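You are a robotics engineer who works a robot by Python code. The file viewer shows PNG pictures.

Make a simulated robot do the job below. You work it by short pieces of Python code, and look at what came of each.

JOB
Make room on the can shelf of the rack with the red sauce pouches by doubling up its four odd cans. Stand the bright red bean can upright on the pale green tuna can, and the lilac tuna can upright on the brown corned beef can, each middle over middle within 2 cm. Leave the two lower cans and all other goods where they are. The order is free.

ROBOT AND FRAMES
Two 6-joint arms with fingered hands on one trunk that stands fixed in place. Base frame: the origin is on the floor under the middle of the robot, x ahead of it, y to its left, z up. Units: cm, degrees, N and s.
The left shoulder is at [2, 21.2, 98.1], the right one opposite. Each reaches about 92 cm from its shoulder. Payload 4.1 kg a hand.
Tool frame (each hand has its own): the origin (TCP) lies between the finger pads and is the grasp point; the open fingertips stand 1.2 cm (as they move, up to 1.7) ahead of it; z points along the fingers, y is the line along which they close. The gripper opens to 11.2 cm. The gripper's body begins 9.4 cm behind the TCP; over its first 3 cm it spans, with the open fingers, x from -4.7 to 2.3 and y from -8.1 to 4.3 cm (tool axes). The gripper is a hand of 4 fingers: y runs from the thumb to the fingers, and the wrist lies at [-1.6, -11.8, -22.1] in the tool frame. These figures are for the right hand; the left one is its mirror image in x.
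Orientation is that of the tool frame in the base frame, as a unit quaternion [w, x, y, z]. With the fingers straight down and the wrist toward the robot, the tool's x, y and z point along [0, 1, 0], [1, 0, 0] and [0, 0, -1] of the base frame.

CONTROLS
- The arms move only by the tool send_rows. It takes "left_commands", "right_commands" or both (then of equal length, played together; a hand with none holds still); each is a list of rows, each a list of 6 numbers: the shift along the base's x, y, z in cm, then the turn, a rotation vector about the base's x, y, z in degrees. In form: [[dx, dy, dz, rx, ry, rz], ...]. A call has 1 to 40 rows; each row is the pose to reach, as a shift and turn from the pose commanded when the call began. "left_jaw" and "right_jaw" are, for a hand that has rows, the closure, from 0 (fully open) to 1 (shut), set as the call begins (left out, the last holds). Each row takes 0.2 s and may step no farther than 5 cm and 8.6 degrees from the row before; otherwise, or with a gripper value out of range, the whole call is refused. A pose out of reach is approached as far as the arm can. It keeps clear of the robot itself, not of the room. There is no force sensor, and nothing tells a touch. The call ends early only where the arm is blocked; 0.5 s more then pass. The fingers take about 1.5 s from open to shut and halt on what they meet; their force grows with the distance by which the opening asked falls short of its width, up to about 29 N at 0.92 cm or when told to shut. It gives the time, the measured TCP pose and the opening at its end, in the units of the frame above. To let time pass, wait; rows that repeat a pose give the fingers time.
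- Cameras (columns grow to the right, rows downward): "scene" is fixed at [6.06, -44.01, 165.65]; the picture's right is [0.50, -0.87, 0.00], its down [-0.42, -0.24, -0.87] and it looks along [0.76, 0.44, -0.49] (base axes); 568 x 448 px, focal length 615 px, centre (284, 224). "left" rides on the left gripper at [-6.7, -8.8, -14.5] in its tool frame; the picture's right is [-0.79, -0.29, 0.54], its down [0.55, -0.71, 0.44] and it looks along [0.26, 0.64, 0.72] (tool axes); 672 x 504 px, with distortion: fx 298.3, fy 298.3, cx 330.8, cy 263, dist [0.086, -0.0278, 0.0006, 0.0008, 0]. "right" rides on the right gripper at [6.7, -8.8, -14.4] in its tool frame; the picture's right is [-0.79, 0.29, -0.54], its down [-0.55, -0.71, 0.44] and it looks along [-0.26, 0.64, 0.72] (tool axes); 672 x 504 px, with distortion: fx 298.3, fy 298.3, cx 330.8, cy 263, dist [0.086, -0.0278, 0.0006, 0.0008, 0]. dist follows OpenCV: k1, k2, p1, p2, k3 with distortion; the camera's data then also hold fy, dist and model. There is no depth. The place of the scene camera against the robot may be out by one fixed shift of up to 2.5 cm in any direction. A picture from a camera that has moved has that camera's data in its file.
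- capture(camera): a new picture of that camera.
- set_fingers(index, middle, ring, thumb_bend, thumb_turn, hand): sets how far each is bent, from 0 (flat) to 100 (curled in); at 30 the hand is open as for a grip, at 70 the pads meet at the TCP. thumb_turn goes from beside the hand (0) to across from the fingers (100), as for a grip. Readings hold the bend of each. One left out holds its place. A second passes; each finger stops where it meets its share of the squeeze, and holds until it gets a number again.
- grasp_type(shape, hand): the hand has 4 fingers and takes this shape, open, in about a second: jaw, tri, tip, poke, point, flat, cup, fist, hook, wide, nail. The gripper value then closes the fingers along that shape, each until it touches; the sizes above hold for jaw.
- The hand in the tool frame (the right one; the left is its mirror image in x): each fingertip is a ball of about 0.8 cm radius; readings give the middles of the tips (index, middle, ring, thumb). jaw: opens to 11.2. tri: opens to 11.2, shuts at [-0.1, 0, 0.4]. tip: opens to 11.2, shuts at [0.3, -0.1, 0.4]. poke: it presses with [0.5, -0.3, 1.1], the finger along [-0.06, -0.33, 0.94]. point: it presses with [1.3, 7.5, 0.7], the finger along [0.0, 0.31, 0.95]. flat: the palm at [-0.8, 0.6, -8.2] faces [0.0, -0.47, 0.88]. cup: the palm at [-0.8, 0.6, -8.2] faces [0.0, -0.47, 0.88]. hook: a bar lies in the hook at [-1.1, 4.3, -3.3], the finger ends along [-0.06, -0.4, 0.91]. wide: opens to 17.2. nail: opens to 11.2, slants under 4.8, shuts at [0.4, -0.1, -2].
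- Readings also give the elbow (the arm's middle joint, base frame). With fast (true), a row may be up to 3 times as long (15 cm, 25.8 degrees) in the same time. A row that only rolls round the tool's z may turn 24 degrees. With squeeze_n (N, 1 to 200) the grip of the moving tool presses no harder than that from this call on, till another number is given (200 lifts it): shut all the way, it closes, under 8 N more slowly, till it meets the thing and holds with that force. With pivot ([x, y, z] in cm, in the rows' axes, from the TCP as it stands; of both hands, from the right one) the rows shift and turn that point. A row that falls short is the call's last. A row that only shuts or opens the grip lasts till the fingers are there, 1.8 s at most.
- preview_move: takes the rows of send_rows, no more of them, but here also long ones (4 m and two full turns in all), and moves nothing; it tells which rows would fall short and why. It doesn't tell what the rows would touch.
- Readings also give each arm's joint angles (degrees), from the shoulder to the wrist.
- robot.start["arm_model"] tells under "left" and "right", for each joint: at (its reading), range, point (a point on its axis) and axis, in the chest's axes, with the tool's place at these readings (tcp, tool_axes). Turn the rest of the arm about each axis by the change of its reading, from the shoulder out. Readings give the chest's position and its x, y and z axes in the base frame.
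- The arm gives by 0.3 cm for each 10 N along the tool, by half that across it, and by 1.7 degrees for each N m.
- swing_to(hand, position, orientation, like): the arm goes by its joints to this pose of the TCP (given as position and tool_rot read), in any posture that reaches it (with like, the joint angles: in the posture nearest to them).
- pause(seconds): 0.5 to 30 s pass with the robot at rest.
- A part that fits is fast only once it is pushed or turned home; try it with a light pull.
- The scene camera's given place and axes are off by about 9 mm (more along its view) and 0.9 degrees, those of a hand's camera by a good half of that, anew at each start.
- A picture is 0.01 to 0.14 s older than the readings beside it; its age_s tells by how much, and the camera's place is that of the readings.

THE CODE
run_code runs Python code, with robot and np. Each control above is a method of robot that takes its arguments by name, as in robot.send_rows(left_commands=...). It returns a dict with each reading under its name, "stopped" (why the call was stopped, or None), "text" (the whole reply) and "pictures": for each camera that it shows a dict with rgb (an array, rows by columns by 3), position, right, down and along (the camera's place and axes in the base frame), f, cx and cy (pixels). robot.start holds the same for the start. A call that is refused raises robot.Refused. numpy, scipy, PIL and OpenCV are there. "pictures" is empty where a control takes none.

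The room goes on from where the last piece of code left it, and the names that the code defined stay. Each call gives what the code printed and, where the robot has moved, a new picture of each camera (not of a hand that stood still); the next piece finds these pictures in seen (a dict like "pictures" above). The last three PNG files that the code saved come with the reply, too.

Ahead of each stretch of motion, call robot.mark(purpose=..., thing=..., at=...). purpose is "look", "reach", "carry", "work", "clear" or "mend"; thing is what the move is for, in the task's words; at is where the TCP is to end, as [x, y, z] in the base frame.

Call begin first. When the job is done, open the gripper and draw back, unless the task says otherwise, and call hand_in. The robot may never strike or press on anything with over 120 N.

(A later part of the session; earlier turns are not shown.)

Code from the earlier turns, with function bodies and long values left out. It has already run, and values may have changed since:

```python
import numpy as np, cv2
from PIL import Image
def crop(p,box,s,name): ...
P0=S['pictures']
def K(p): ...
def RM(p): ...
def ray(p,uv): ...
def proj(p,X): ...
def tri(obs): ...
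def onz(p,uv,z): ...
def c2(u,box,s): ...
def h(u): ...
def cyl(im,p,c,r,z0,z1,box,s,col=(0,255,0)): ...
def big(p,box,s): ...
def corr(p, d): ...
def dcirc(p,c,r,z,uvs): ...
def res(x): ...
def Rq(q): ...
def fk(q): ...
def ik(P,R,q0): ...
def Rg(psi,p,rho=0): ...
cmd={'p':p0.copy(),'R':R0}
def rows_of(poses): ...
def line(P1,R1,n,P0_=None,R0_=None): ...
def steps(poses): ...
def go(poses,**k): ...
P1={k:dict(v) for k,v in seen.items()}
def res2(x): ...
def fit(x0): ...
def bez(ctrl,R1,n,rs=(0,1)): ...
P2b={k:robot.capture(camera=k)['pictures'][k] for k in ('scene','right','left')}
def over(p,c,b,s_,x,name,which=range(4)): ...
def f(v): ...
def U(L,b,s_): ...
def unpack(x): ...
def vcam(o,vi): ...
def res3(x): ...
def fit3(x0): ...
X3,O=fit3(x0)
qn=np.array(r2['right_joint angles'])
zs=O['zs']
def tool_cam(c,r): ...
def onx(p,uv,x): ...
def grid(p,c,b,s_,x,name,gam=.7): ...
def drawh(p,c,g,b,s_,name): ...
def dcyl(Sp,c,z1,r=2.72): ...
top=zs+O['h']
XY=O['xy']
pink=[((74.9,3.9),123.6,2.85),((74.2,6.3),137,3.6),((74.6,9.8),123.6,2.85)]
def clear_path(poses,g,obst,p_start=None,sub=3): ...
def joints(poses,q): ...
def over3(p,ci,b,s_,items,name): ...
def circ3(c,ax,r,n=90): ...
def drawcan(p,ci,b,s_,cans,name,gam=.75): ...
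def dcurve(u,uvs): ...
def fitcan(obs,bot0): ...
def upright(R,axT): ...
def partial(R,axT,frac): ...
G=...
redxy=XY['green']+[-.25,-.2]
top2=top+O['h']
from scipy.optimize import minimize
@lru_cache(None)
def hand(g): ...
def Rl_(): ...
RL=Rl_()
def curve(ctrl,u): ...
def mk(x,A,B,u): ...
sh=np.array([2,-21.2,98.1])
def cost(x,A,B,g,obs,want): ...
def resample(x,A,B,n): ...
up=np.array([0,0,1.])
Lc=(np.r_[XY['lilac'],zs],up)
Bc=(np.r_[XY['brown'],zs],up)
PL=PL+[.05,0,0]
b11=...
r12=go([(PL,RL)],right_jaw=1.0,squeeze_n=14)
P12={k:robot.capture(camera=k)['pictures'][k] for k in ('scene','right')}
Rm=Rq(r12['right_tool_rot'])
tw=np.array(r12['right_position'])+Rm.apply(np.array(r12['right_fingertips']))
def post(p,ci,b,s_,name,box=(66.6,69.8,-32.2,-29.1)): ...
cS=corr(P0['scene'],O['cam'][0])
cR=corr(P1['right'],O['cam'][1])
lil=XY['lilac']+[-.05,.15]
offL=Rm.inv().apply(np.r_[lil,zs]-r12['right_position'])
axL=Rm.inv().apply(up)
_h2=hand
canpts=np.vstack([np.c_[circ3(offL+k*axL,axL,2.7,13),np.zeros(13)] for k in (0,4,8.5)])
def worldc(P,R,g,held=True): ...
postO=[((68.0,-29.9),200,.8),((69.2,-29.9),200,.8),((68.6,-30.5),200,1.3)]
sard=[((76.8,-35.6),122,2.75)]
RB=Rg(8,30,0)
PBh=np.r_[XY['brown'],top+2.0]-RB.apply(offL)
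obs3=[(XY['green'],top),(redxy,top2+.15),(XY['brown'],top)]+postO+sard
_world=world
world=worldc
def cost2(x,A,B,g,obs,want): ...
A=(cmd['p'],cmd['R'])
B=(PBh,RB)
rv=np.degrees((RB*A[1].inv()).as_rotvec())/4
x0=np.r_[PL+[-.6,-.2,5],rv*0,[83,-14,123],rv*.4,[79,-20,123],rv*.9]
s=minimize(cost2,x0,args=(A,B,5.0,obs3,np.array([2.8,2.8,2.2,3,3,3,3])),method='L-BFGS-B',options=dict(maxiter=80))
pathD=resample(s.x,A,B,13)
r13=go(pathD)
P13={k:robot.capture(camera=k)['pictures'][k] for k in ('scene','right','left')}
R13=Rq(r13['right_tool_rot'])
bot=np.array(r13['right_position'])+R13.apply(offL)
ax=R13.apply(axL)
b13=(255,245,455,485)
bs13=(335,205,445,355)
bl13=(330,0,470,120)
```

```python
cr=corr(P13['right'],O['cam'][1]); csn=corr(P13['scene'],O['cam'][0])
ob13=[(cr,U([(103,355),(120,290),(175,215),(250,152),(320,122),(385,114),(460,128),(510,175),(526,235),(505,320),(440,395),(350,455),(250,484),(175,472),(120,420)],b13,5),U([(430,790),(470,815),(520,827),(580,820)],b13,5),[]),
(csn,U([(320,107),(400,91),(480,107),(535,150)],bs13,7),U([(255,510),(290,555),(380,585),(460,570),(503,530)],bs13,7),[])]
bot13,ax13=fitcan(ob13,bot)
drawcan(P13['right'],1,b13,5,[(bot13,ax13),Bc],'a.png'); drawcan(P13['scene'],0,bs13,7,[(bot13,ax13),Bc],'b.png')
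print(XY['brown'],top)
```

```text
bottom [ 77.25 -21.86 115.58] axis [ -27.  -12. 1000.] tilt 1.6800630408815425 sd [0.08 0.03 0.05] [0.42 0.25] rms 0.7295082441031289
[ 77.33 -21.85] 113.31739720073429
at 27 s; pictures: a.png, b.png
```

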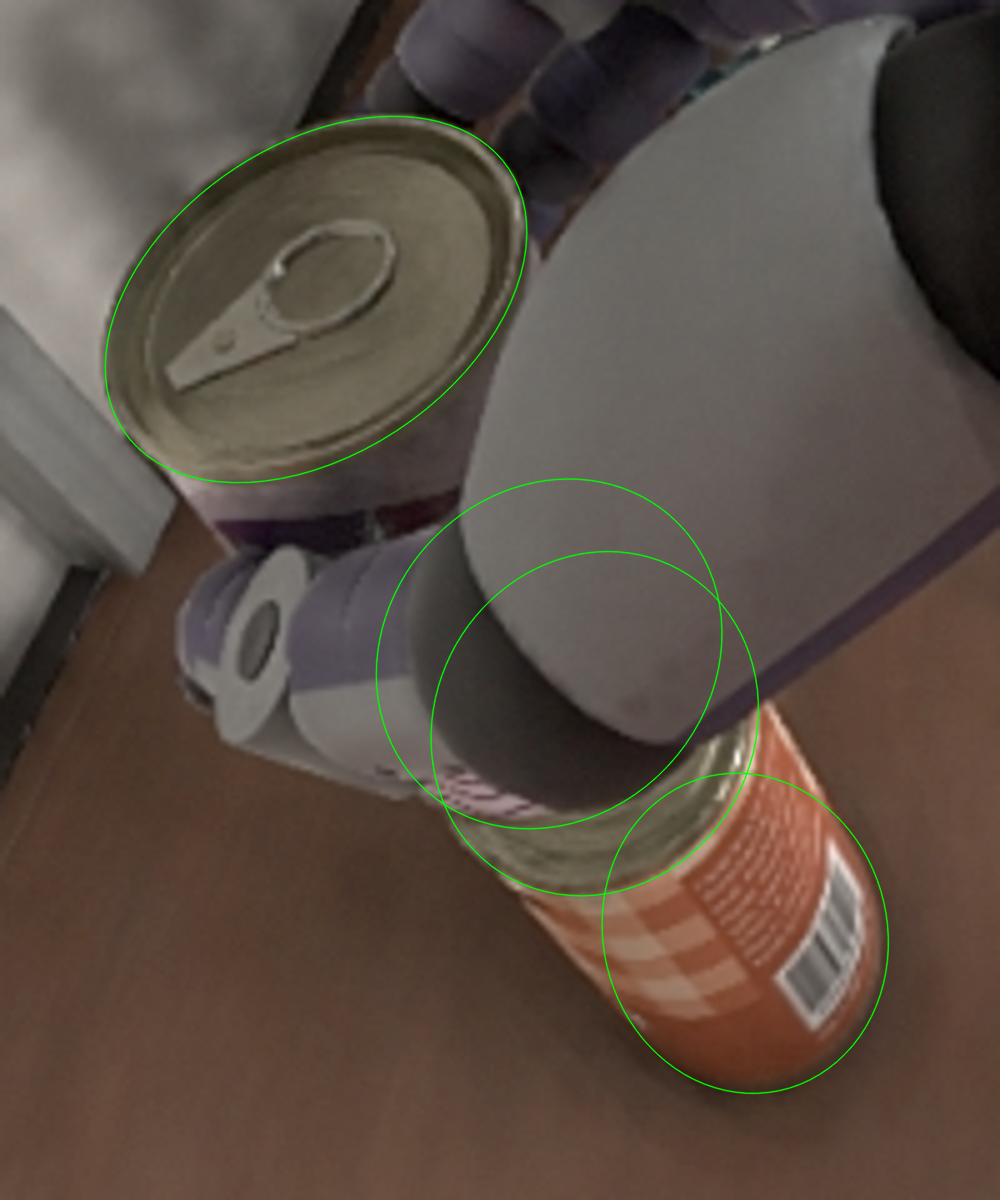

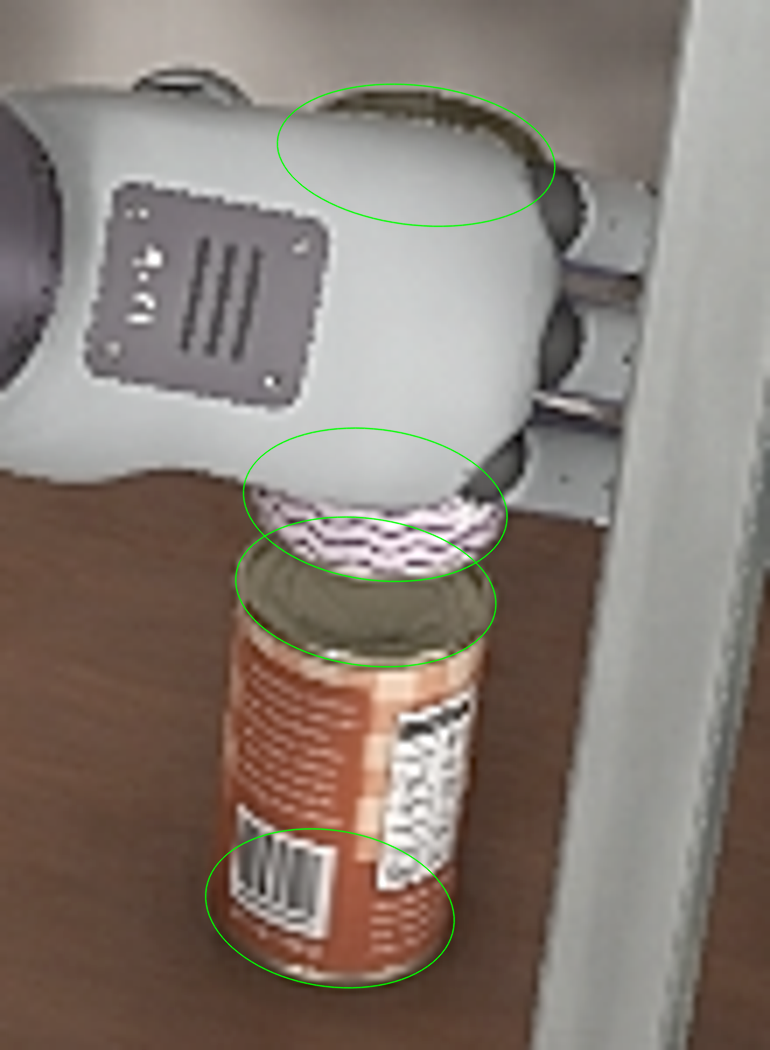

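```python
axL2=R13.inv().apply(ax13); offL2=R13.inv().apply(np.r_[bot13[:2],bot[2]]-r13['right_position'])
RBp=partial(cmd['R'],axL2,.9)
PBp=np.r_[XY['brown']+[.1,0],top+0.05]-RBp.apply(offL2); print(PBp-cmd['p'])
path=line(PBp,RBp,5)
pv=robot.preview_move(right_commands=rows_of(path))['text']; print(pv)
if 'fall short' not in pv:
    robot.mark(purpose='carry',thing='lilac tuna can',at=list(map(float,PBp)))
    r14=go(path)
    P14={k:robot.capture(camera=k)['pictures'][k] for k in ('scene','right')}
    TB=(np.r_[XY['brown'],top],up)
    drawcan(P14['right'],1,b13,5,[TB,Bc],'a.png'); drawcan(P14['scene'],0,bs13,7,[TB,Bc],'b.png'); crop(P14['scene'],bs13,7,'c.png')
```

```text
[ 0.12  0.04 -1.95]
every row is in reach
right fingertips at the last pose, as now bent (base frame): [[78.7, -24.6, 120.5], [77.8, -24.9, 118.7], [76.3, -24.8, 117.3], [77.3, -18.6, 119.7]]
t: 28.4
left_position: [30.41, 10.82, 128.78]
left_tool_rot: [0.0, 0.76, 0.65, 0.0]
left_finger_gap: 11.16
left_shape: jaw
left_bend: [30.0, 30.0, 30.0, 30.0, 97.0]
left_fingertips: [[-1.22, 6.23, 0.45], [1.16, 6.33, 0.39], [3.48, 6.38, 0.02], [0.08, -6.43, 0.25]]
left_joint angles: [-65.2, -2.3, 0.0, 87.2, -38.2, 89.3, 48.1]
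left_elbow: [2.8, 32.47, 133.55]
right_position: [77.41, -21.87, 119.95]
right_tool_rot: [-0.034, 0.87, 0.063, 0.487]
right_finger_gap: 4.5
right_shape: jaw
right_bend: [56.0, 54.0, 57.0, 55.0, 100.0]
right_fingertips: [[0.89, 2.77, 0.42], [-1.16, 2.98, 0.39], [-3.14, 2.69, -0.02], [0.06, -3.37, 0.33]]
right_joint angles: [-19.6, 42.3, 0.0, 62.7, -84.6, 56.6, 152.4]
right_elbow: [28.03, -20.91, 124.96]
right joints allow a turn about the tool's z of: [10.0, -60.0]
chest position: [0.1, -0.14, 97.95]
chest axes: [[1.0, 0.0, 0.0], [0.0, 1.0, 0.0], [0.0, 0.0, 1.0]]
cmd [ 77.57 -21.9  119.89] err [-0.16  0.03  0.06] [0.09 0.26 0.21]
at 28 s; pictures: scene, right, a.png, b.png, c.png
```

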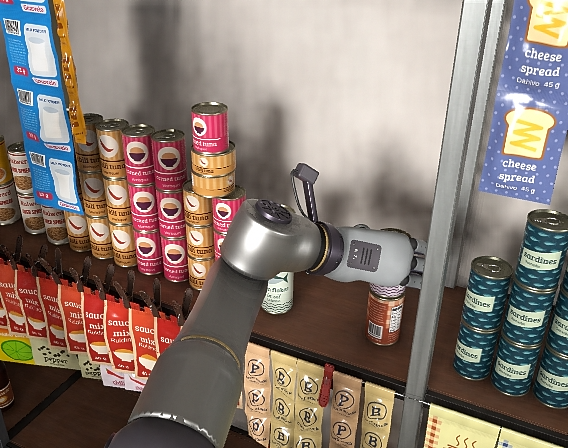

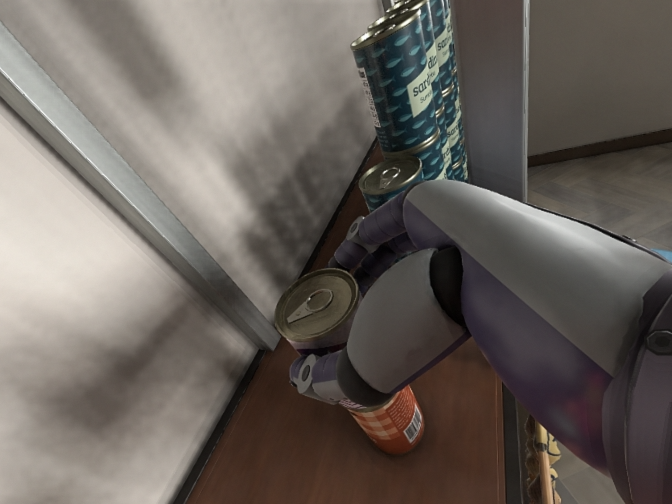

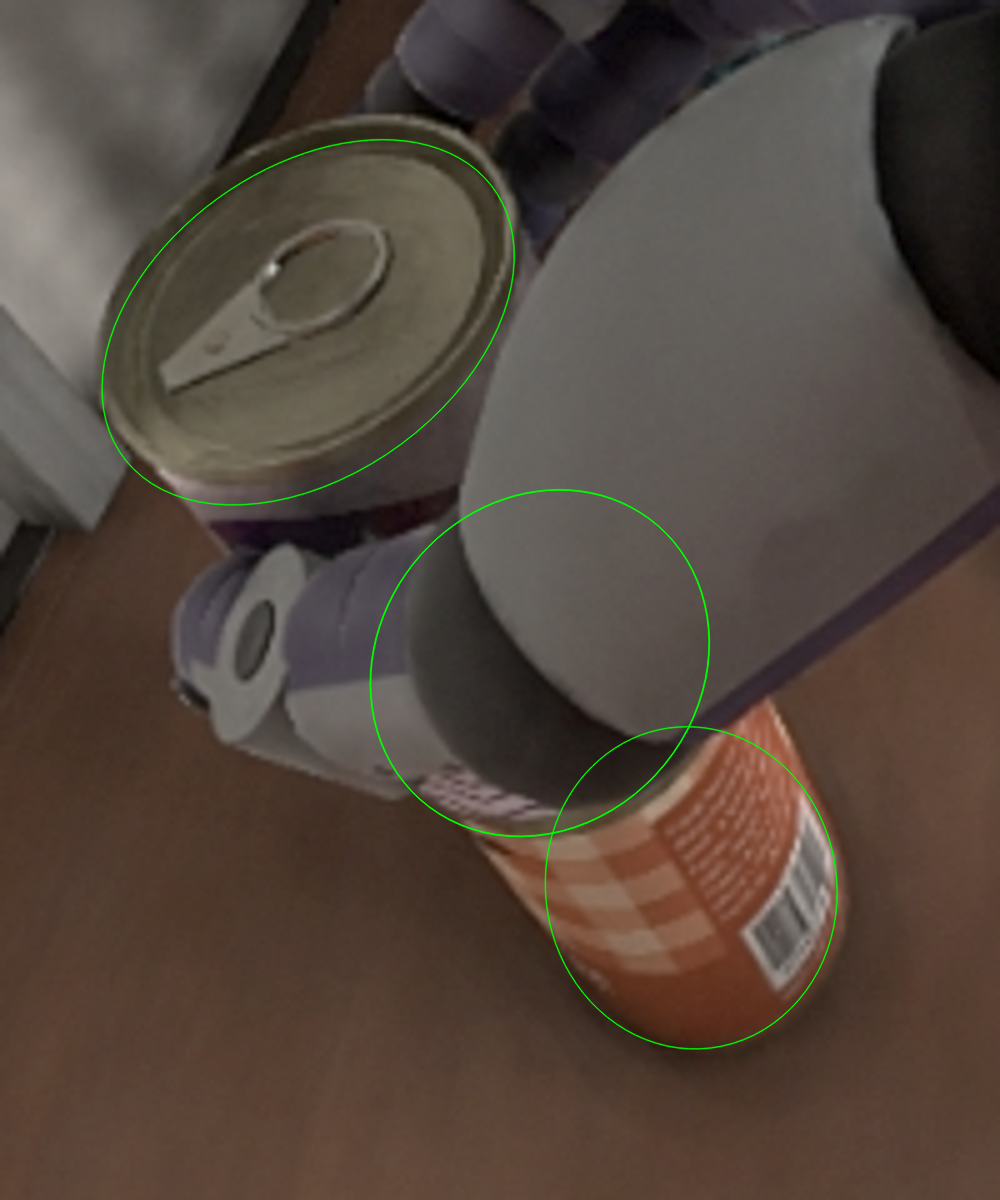

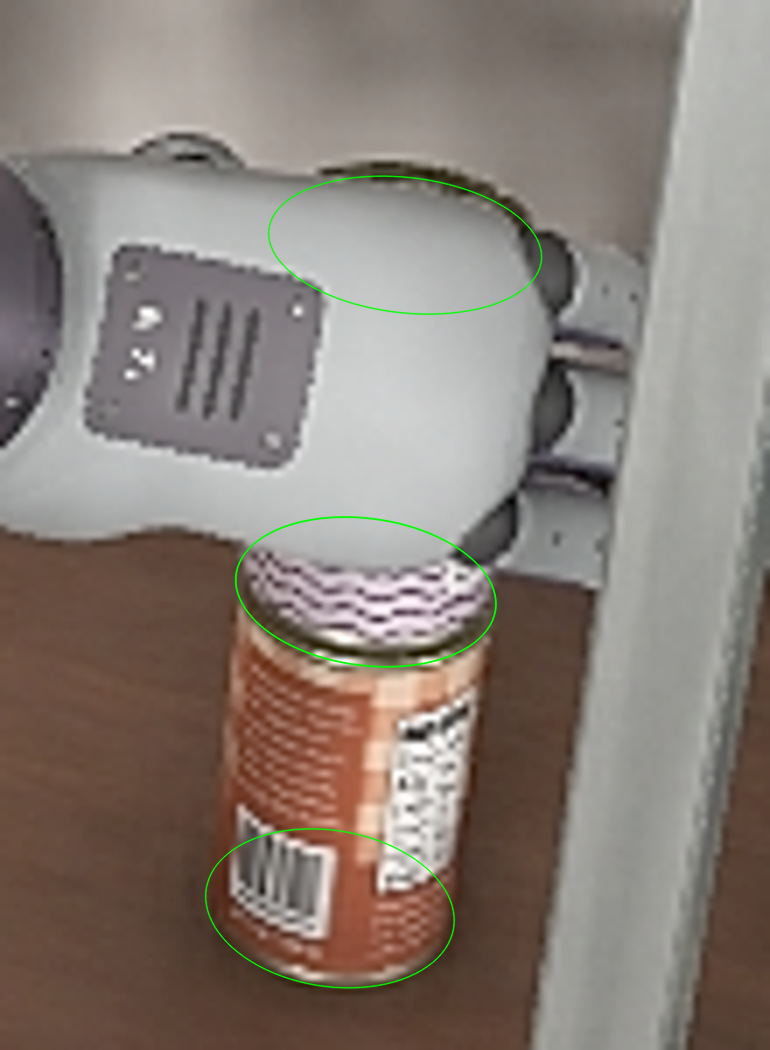

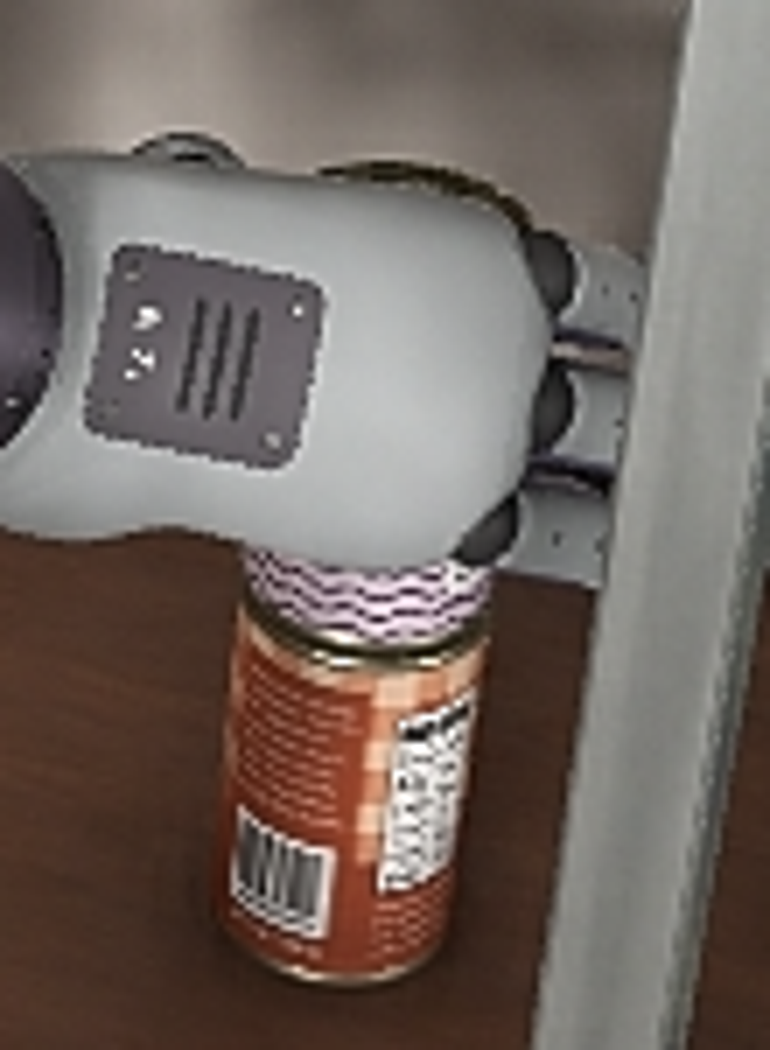

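```python
world=_world
obs4=[(XY['brown']+[.05,0],top2+.2),(redxy,top2+.15)]+postO+sard+[((76.8,-41.2),131,2.75)]+pink[:2]
A=(cmd['p'],cmd['R']); print(np.array([dcyl(world(*A,11.2),*o) for o in obs4]))
Pend=np.array([57.,-17.5,127]); Rend=Rg(8,36,0); B=(Pend,Rend); rv=np.degrees((Rend*A[1].inv()).as_rotvec())/4
def cost3(x,A,B,g,obs,want):
    u=np.linspace(0,1,30)**1.3; C,ps=mk(x,A,B,u); c=0
    C2,_=mk(x,A,B,np.linspace(0,1,26)); D=np.diff(C2*[1,1,1,.3,.3,.3],axis=0); c+=.3*np.linalg.norm(D,axis=1).sum()+3*(np.diff(D,axis=0)**2).sum()
    for P,R in ps[1:-1]:
        W=world(P,R,g); d=np.array([dcyl(W,*o) for o in obs]); c+=(np.maximum(want-d,0)**3).sum()*1.5
        c+=3*max(np.linalg.norm(P+R.apply([-1.6,-11.8,-22.1])-sh)-66.0,0)**2
    return c+(x.reshape(-1,6)[:,3:]**2).sum()*.3
x0=np.r_[A[0]+[0,1.5,7],rv*0,[74,-16,130],rv*.3,[66,-16,128],rv*.7]
s=minimize(cost3,x0,args=(A,B,11.15,obs4,np.array([2.6,3,3,3,3,3,3,3,3])),method='L-BFGS-B',options=dict(maxiter=80))
pathE=resample(s.x,A,B,13); print(steps(pathE))
caE=clear_path(pathE,11.15,obs4)
print(np.c_[np.array([p for p,_ in pathE]),caE[:,:6]]); print(joints(pathE,np.array(r14['right_joint angles'])))
print(robot.preview_move(right_commands=rows_of(pathE))['text'])
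```

```text
[ 2.02  7.78  2.11  1.25  1.59  2.77  8.09 15.82 15.92]
(np.float64(3.339786339516428), np.float64(2.147133619220378))
[[ 78.38 -21.39 120.48   2.08   7.42   2.31   1.56   1.91   2.81]
 [ 79.44 -20.84 121.66   2.25   7.13   3.02   2.57   2.89   3.03]
 [ 80.05 -20.63 123.74   2.32   7.12   3.71   3.21   3.49   3.6 ]
 [ 78.97 -20.37 126.16   2.16   7.2    3.65   3.28   3.51   4.13]
 [ 76.61 -19.08 127.57   2.14   6.92   3.46   2.64   2.99   5.53]
 [ 73.84 -17.41 128.05   2.53   6.5    3.12   2.5    2.83   7.42]
 [ 70.79 -16.04 128.05   3.5    6.52   3.53   3.35   3.51   9.69]
 [ 67.6  -15.35 127.84   5.6    7.28   4.69   5.07   4.92  12.03]
 [ 64.55 -15.34 127.59   7.85   9.01   6.27   6.7    6.55  13.99]
 [ 61.87 -15.79 127.36  10.21  11.25   7.05   7.46   7.3   15.57]
 [ 59.69 -16.43 127.19  12.24  13.47   7.61   8.3    7.94  16.76]
 [ 58.06 -17.04 127.07  13.99  15.38   8.35   9.22   8.7   17.7 ]
 [ 57.   -17.5  127.    15.32  16.82   9.05  10.01   9.39  18.43]]
[[ 59.62 -85.02  56.5  151.5    0.  ]
 [ 53.94 -84.61  55.9  148.39   0.  ]
 [ 47.37 -83.35  55.35 143.65   0.  ]
 [ 46.14 -82.28  56.36 140.96   0.  ]
 [ 51.09 -82.35  59.35 142.43   0.  ]
 [ 57.82 -82.52  62.95 145.44   0.  ]
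 [ 65.25 -82.35  66.38 148.78   0.  ]
 [ 72.83 -81.85  69.25 151.86   0.  ]
 [ 79.79 -81.12  71.43 154.28   0.  ]
 [ 85.62 -80.36  73.   155.94   0.  ]
 [ 90.14 -79.66  74.12 156.94   0.  ]
 [ 93.38 -79.11  74.89 157.49   0.  ]
 [ 95.42 -78.73  75.36 157.75   0.  ]]
every row is in reach
right fingertips at the last pose, as now bent (base frame): [[58.2, -20.2, 127.5], [57.1, -20.5, 125.9], [55.5, -20.4, 124.5], [56.8, -14.1, 126.9]]
at 28 s; pictures: scene
```

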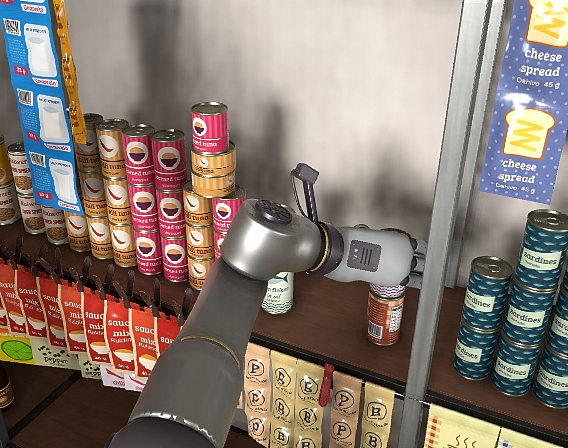

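```python
pathE=bez([A[0]+[.5,.7,6.5],[77.8,-18.5,129.5],[72,-13.5,128.5],[57,-16.5,127]],Rend,13,rs=(.3,1))
caE=clear_path(pathE,11.15,obs4); print(steps(pathE)); print(np.c_[np.array([p for p,_ in pathE]),caE[:,:6]])
print(robot.preview_move(right_commands=rows_of(pathE))['text'])
robot.mark(purpose='clear',thing='lilac tuna can',at=list(map(float,PBp)))
r15=go([(PBp,RBp)],right_jaw=0.0)
P15={k:robot.capture(camera=k)['pictures'][k] for k in ('scene','right')}
drawcan(P15['right'],1,b13,4,[TB,Bc],'a.png'); drawcan(P15['scene'],0,bs13,6,[TB,Bc],'b.png')
```

```text
(np.float64(3.0656143114004677), np.float64(0.723911896792052))
[[ 77.64 -21.78 120.83   2.05   7.69   2.15   1.3    1.64   2.8 ]
 [ 77.7  -21.5  122.31   2.21   7.42   2.33   1.47   1.82   3.01]
 [ 77.64 -20.88 124.24   2.06   7.09   2.63   1.76   2.11   3.73]
 [ 77.01 -19.69 126.28   1.54   6.8    3.     2.14   2.49   4.77]
 [ 75.23 -18.1  127.67   1.66   6.53   3.16   2.36   2.71   6.53]
 [ 72.58 -16.81 128.15   2.7    6.5    3.26   2.99   3.18   8.66]
 [ 69.62 -16.03 128.15   4.46   6.9    3.81   3.9    3.92  10.73]
 [ 66.65 -15.69 127.95   6.46   8.05   5.03   5.49   5.32  12.66]
 [ 63.86 -15.66 127.7    8.71   9.82   6.32   6.63   6.56  14.3 ]
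 [ 61.42 -15.83 127.45  10.76  11.86   7.02   7.51   7.3   15.85]
 [ 59.42 -16.08 127.24  12.63  13.81   7.91   8.63   8.24  17.1 ]
 [ 57.93 -16.32 127.09  14.21  15.45   8.86   9.71   9.21  18.17]
 [ 57.   -16.5  127.    15.36  16.66   9.64  10.57   9.98  18.96]]
every row is in reach
right fingertips at the last pose, as now bent (base frame): [[58.2, -19.2, 127.5], [57.1, -19.5, 125.9], [55.5, -19.4, 124.5], [56.8, -13.1, 126.9]]
t: 30.3
left_position: [30.41, 10.82, 128.78]
left_tool_rot: [0.0, 0.76, 0.65, 0.0]
left_finger_gap: 11.16
left_shape: jaw
left_bend: [30.0, 30.0, 30.0, 30.0, 97.0]
left_fingertips: [[-1.22, 6.23, 0.45], [1.16, 6.33, 0.39], [3.48, 6.38, 0.02], [0.08, -6.43, 0.25]]
left_joint angles: [-65.1, -2.3, 0.0, 87.2, -38.2, 89.3, 48.1]
left_elbow: [2.8, 32.47, 133.55]
right_position: [77.55, -21.87, 119.85]
right_tool_rot: [-0.033, 0.87, 0.062, 0.487]
right_finger_gap: 11.06
right_shape: jaw
right_bend: [30.0, 30.0, 30.0, 30.0, 97.0]
right_fingertips: [[1.2, 6.2, 0.44], [-1.01, 6.43, 0.39], [-3.41, 6.38, 0.08], [0.0, -6.55, 0.15]]
right_joint angles: [-19.6, 42.4, 0.0, 62.8, -84.6, 56.6, 152.6]
right_elbow: [28.22, -21.03, 124.85]
right joints allow a turn about the tool's z of: [10.0, -60.0]
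chest position: [0.1, -0.14, 97.95]
chest axes: [[1.0, 0.0, 0.0], [0.0, 1.0, 0.0], [0.0, 0.0, 1.0]]
cmd [ 77.57 -21.9  119.89] err [-0.02  0.03 -0.04] [0.05 0.25 0.05]
at 30 s; pictures: scene, right, a.png, b.png
```

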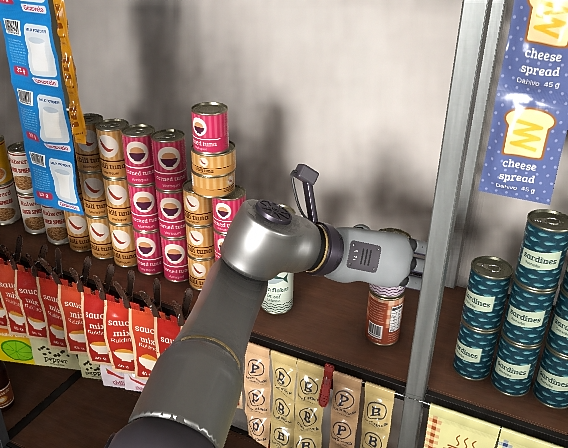

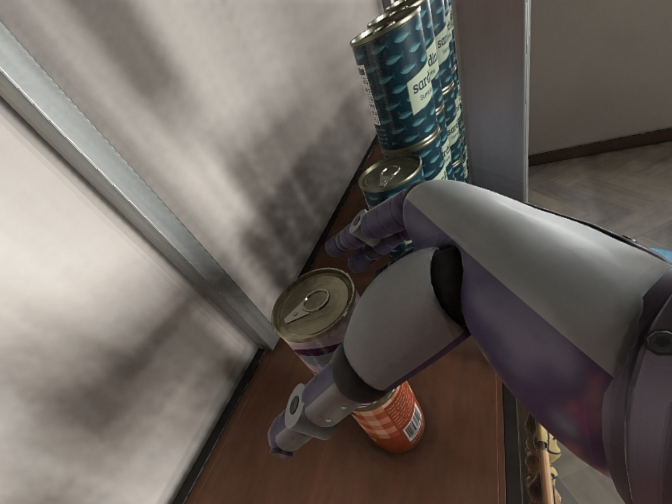

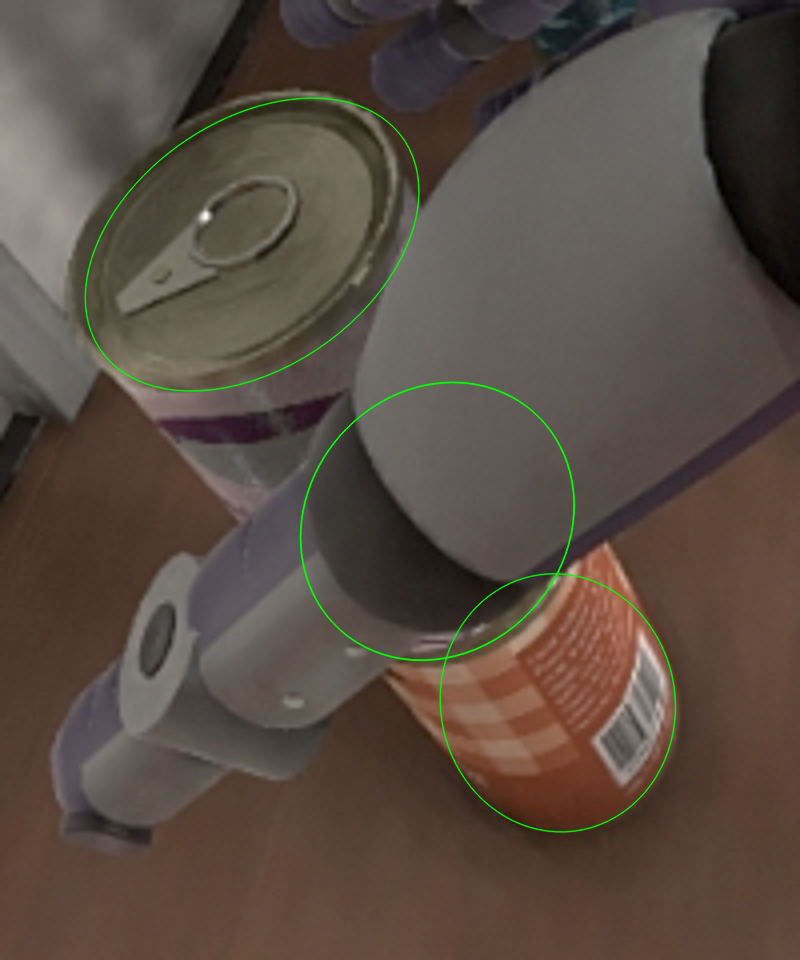

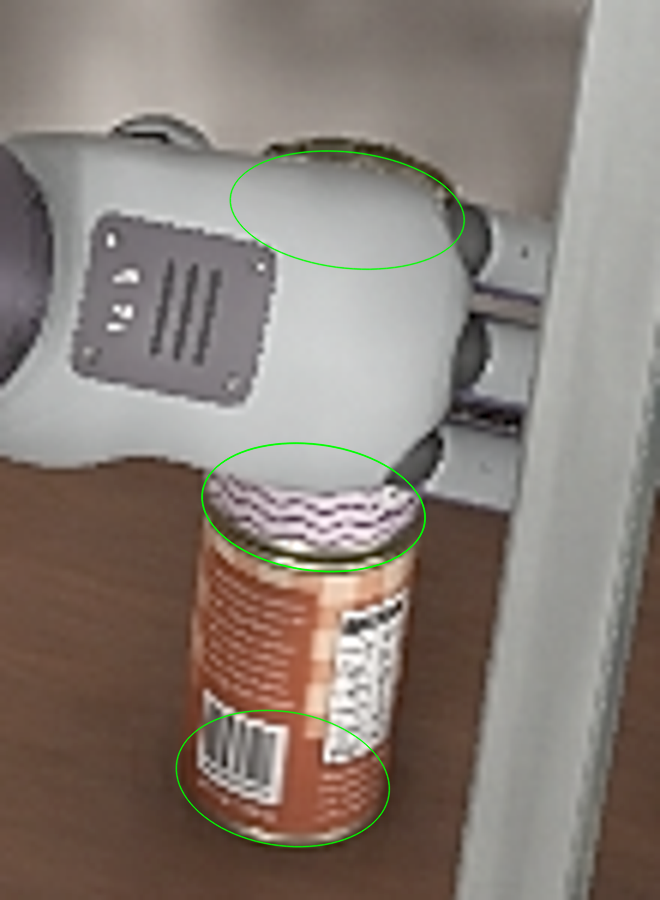

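```python
pathE=bez([A[0]+[.5,.6,7.8],[78,-18.8,130.2],[72,-13.5,129],[57,-16.5,127.5]],Rend,13,rs=(.3,1))
caE=clear_path(pathE,11.15,obs4); print(caE.min(0))
pv=robot.preview_move(right_commands=rows_of(pathE))['text']; print(pv)
if 'fall short' not in pv and caE.min()>1.2:
    robot.mark(purpose='clear',thing='lilac tuna can',at=[57,-16.5,127.5])
    r16=go(pathE)
    P16={k:robot.capture(camera=k)['pictures'][k] for k in ('scene','right','left')}
    T=(np.r_[XY['green'],top],up)
    drawcan(P16['right'],1,(40,230,340,504),4,[T,G,TB,Bc],'a.png'); drawcan(P16['scene'],0,(230,180,440,360),5,[T,G,TB,Bc],'b.png'); crop(P16['left'],(150,0,550,280),3,'c.png')
```

```text
[ 1.94  7.14  2.14  1.29  1.64  2.79  8.13 12.07 12.4 ]
every row is in reach
right fingertips at the last pose, as now bent (base frame): [[58.9, -22.6, 128.2], [57.5, -22.9, 126.4], [55.9, -23.1, 124.7], [56.2, -10.0, 127.4]]
t: 33.6
left_position: [30.41, 10.82, 128.78]
left_tool_rot: [0.0, 0.76, 0.65, 0.0]
left_finger_gap: 11.16
left_shape: jaw
left_bend: [30.0, 30.0, 30.0, 30.0, 97.0]
left_fingertips: [[-1.22, 6.23, 0.45], [1.16, 6.33, 0.39], [3.48, 6.38, 0.02], [0.08, -6.43, 0.25]]
left_joint angles: [-65.1, -2.3, 0.0, 87.2, -38.1, 89.3, 48.1]
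left_elbow: [2.8, 32.47, 133.55]
right_position: [57.05, -16.43, 127.48]
right_tool_rot: [-0.03, 0.888, 0.061, 0.454]
right_finger_gap: 11.06
right_shape: jaw
right_bend: [30.0, 30.0, 30.0, 30.0, 97.0]
right_fingertips: [[1.2, 6.2, 0.44], [-1.01, 6.43, 0.39], [-3.41, 6.38, 0.08], [0.0, -6.55, 0.15]]
right_joint angles: [-39.5, 16.9, 0.0, 93.8, -78.5, 76.4, 157.6]
right_elbow: [13.0, -24.58, 133.44]
right joints allow a turn about the tool's z of: [60.0, -80.0]
chest position: [0.1, -0.14, 97.95]
chest axes: [[1.0, 0.0, 0.0], [0.0, 1.0, 0.0], [0.0, 0.0, 1.0]]
cmd [ 57.  -16.5 127.5] err [ 0.05  0.07 -0.02] [-0.1  -0.16 -0.2 ]
at 34 s; pictures: scene, right, a.png, b.png, c.png
```

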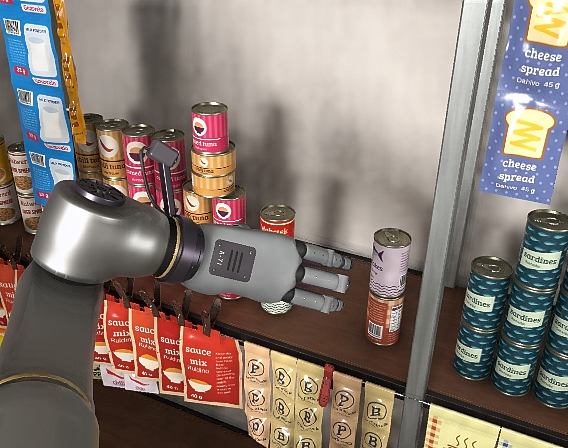

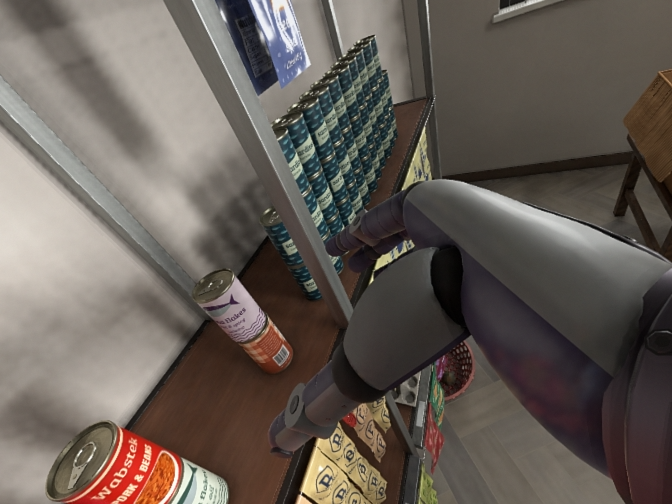

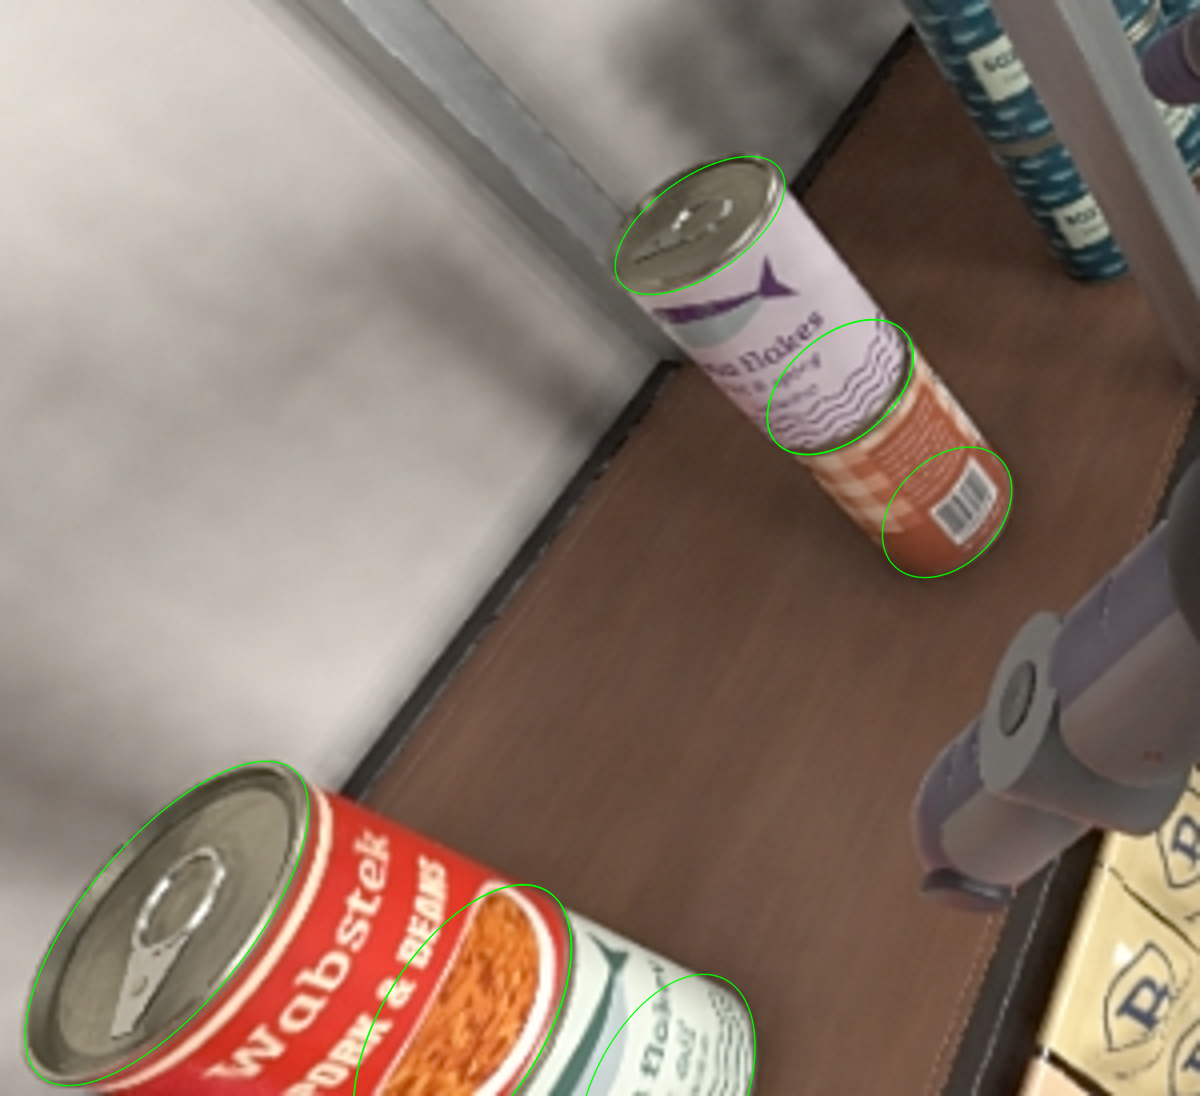

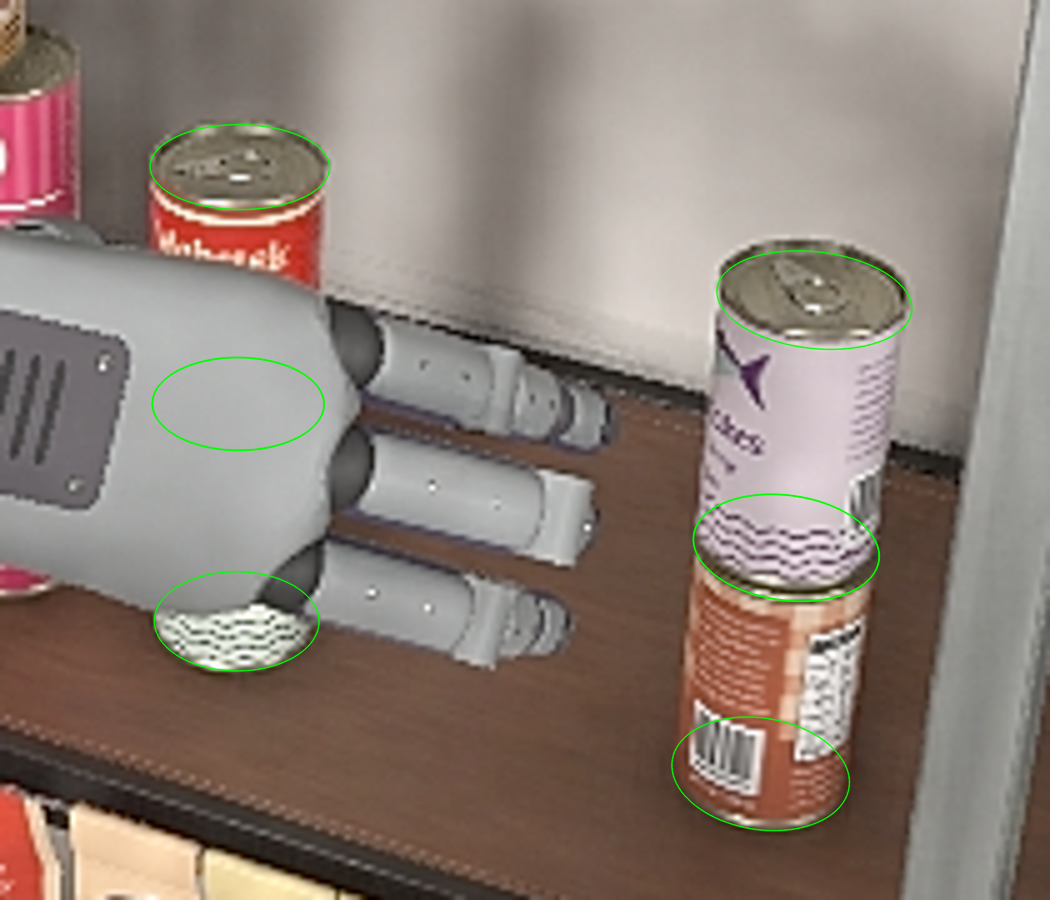

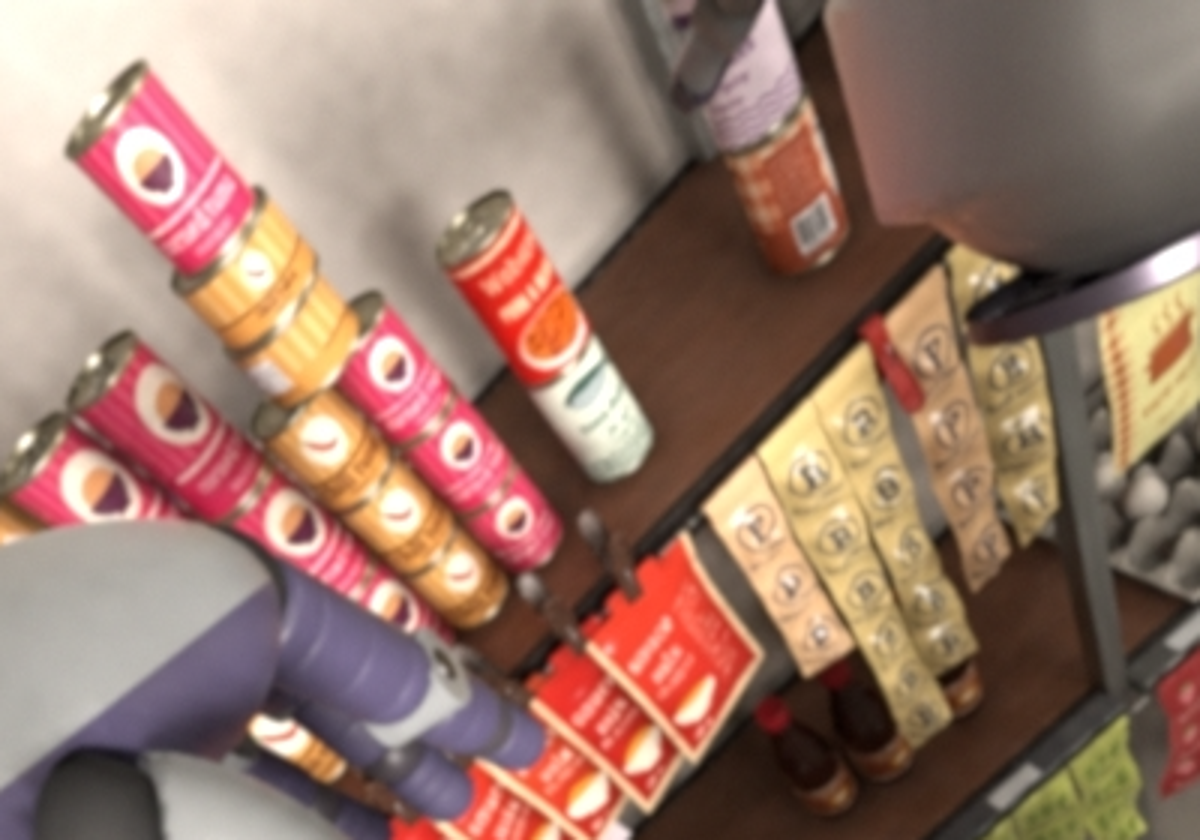

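Request:
hand_in()

```text
Handed in.
```

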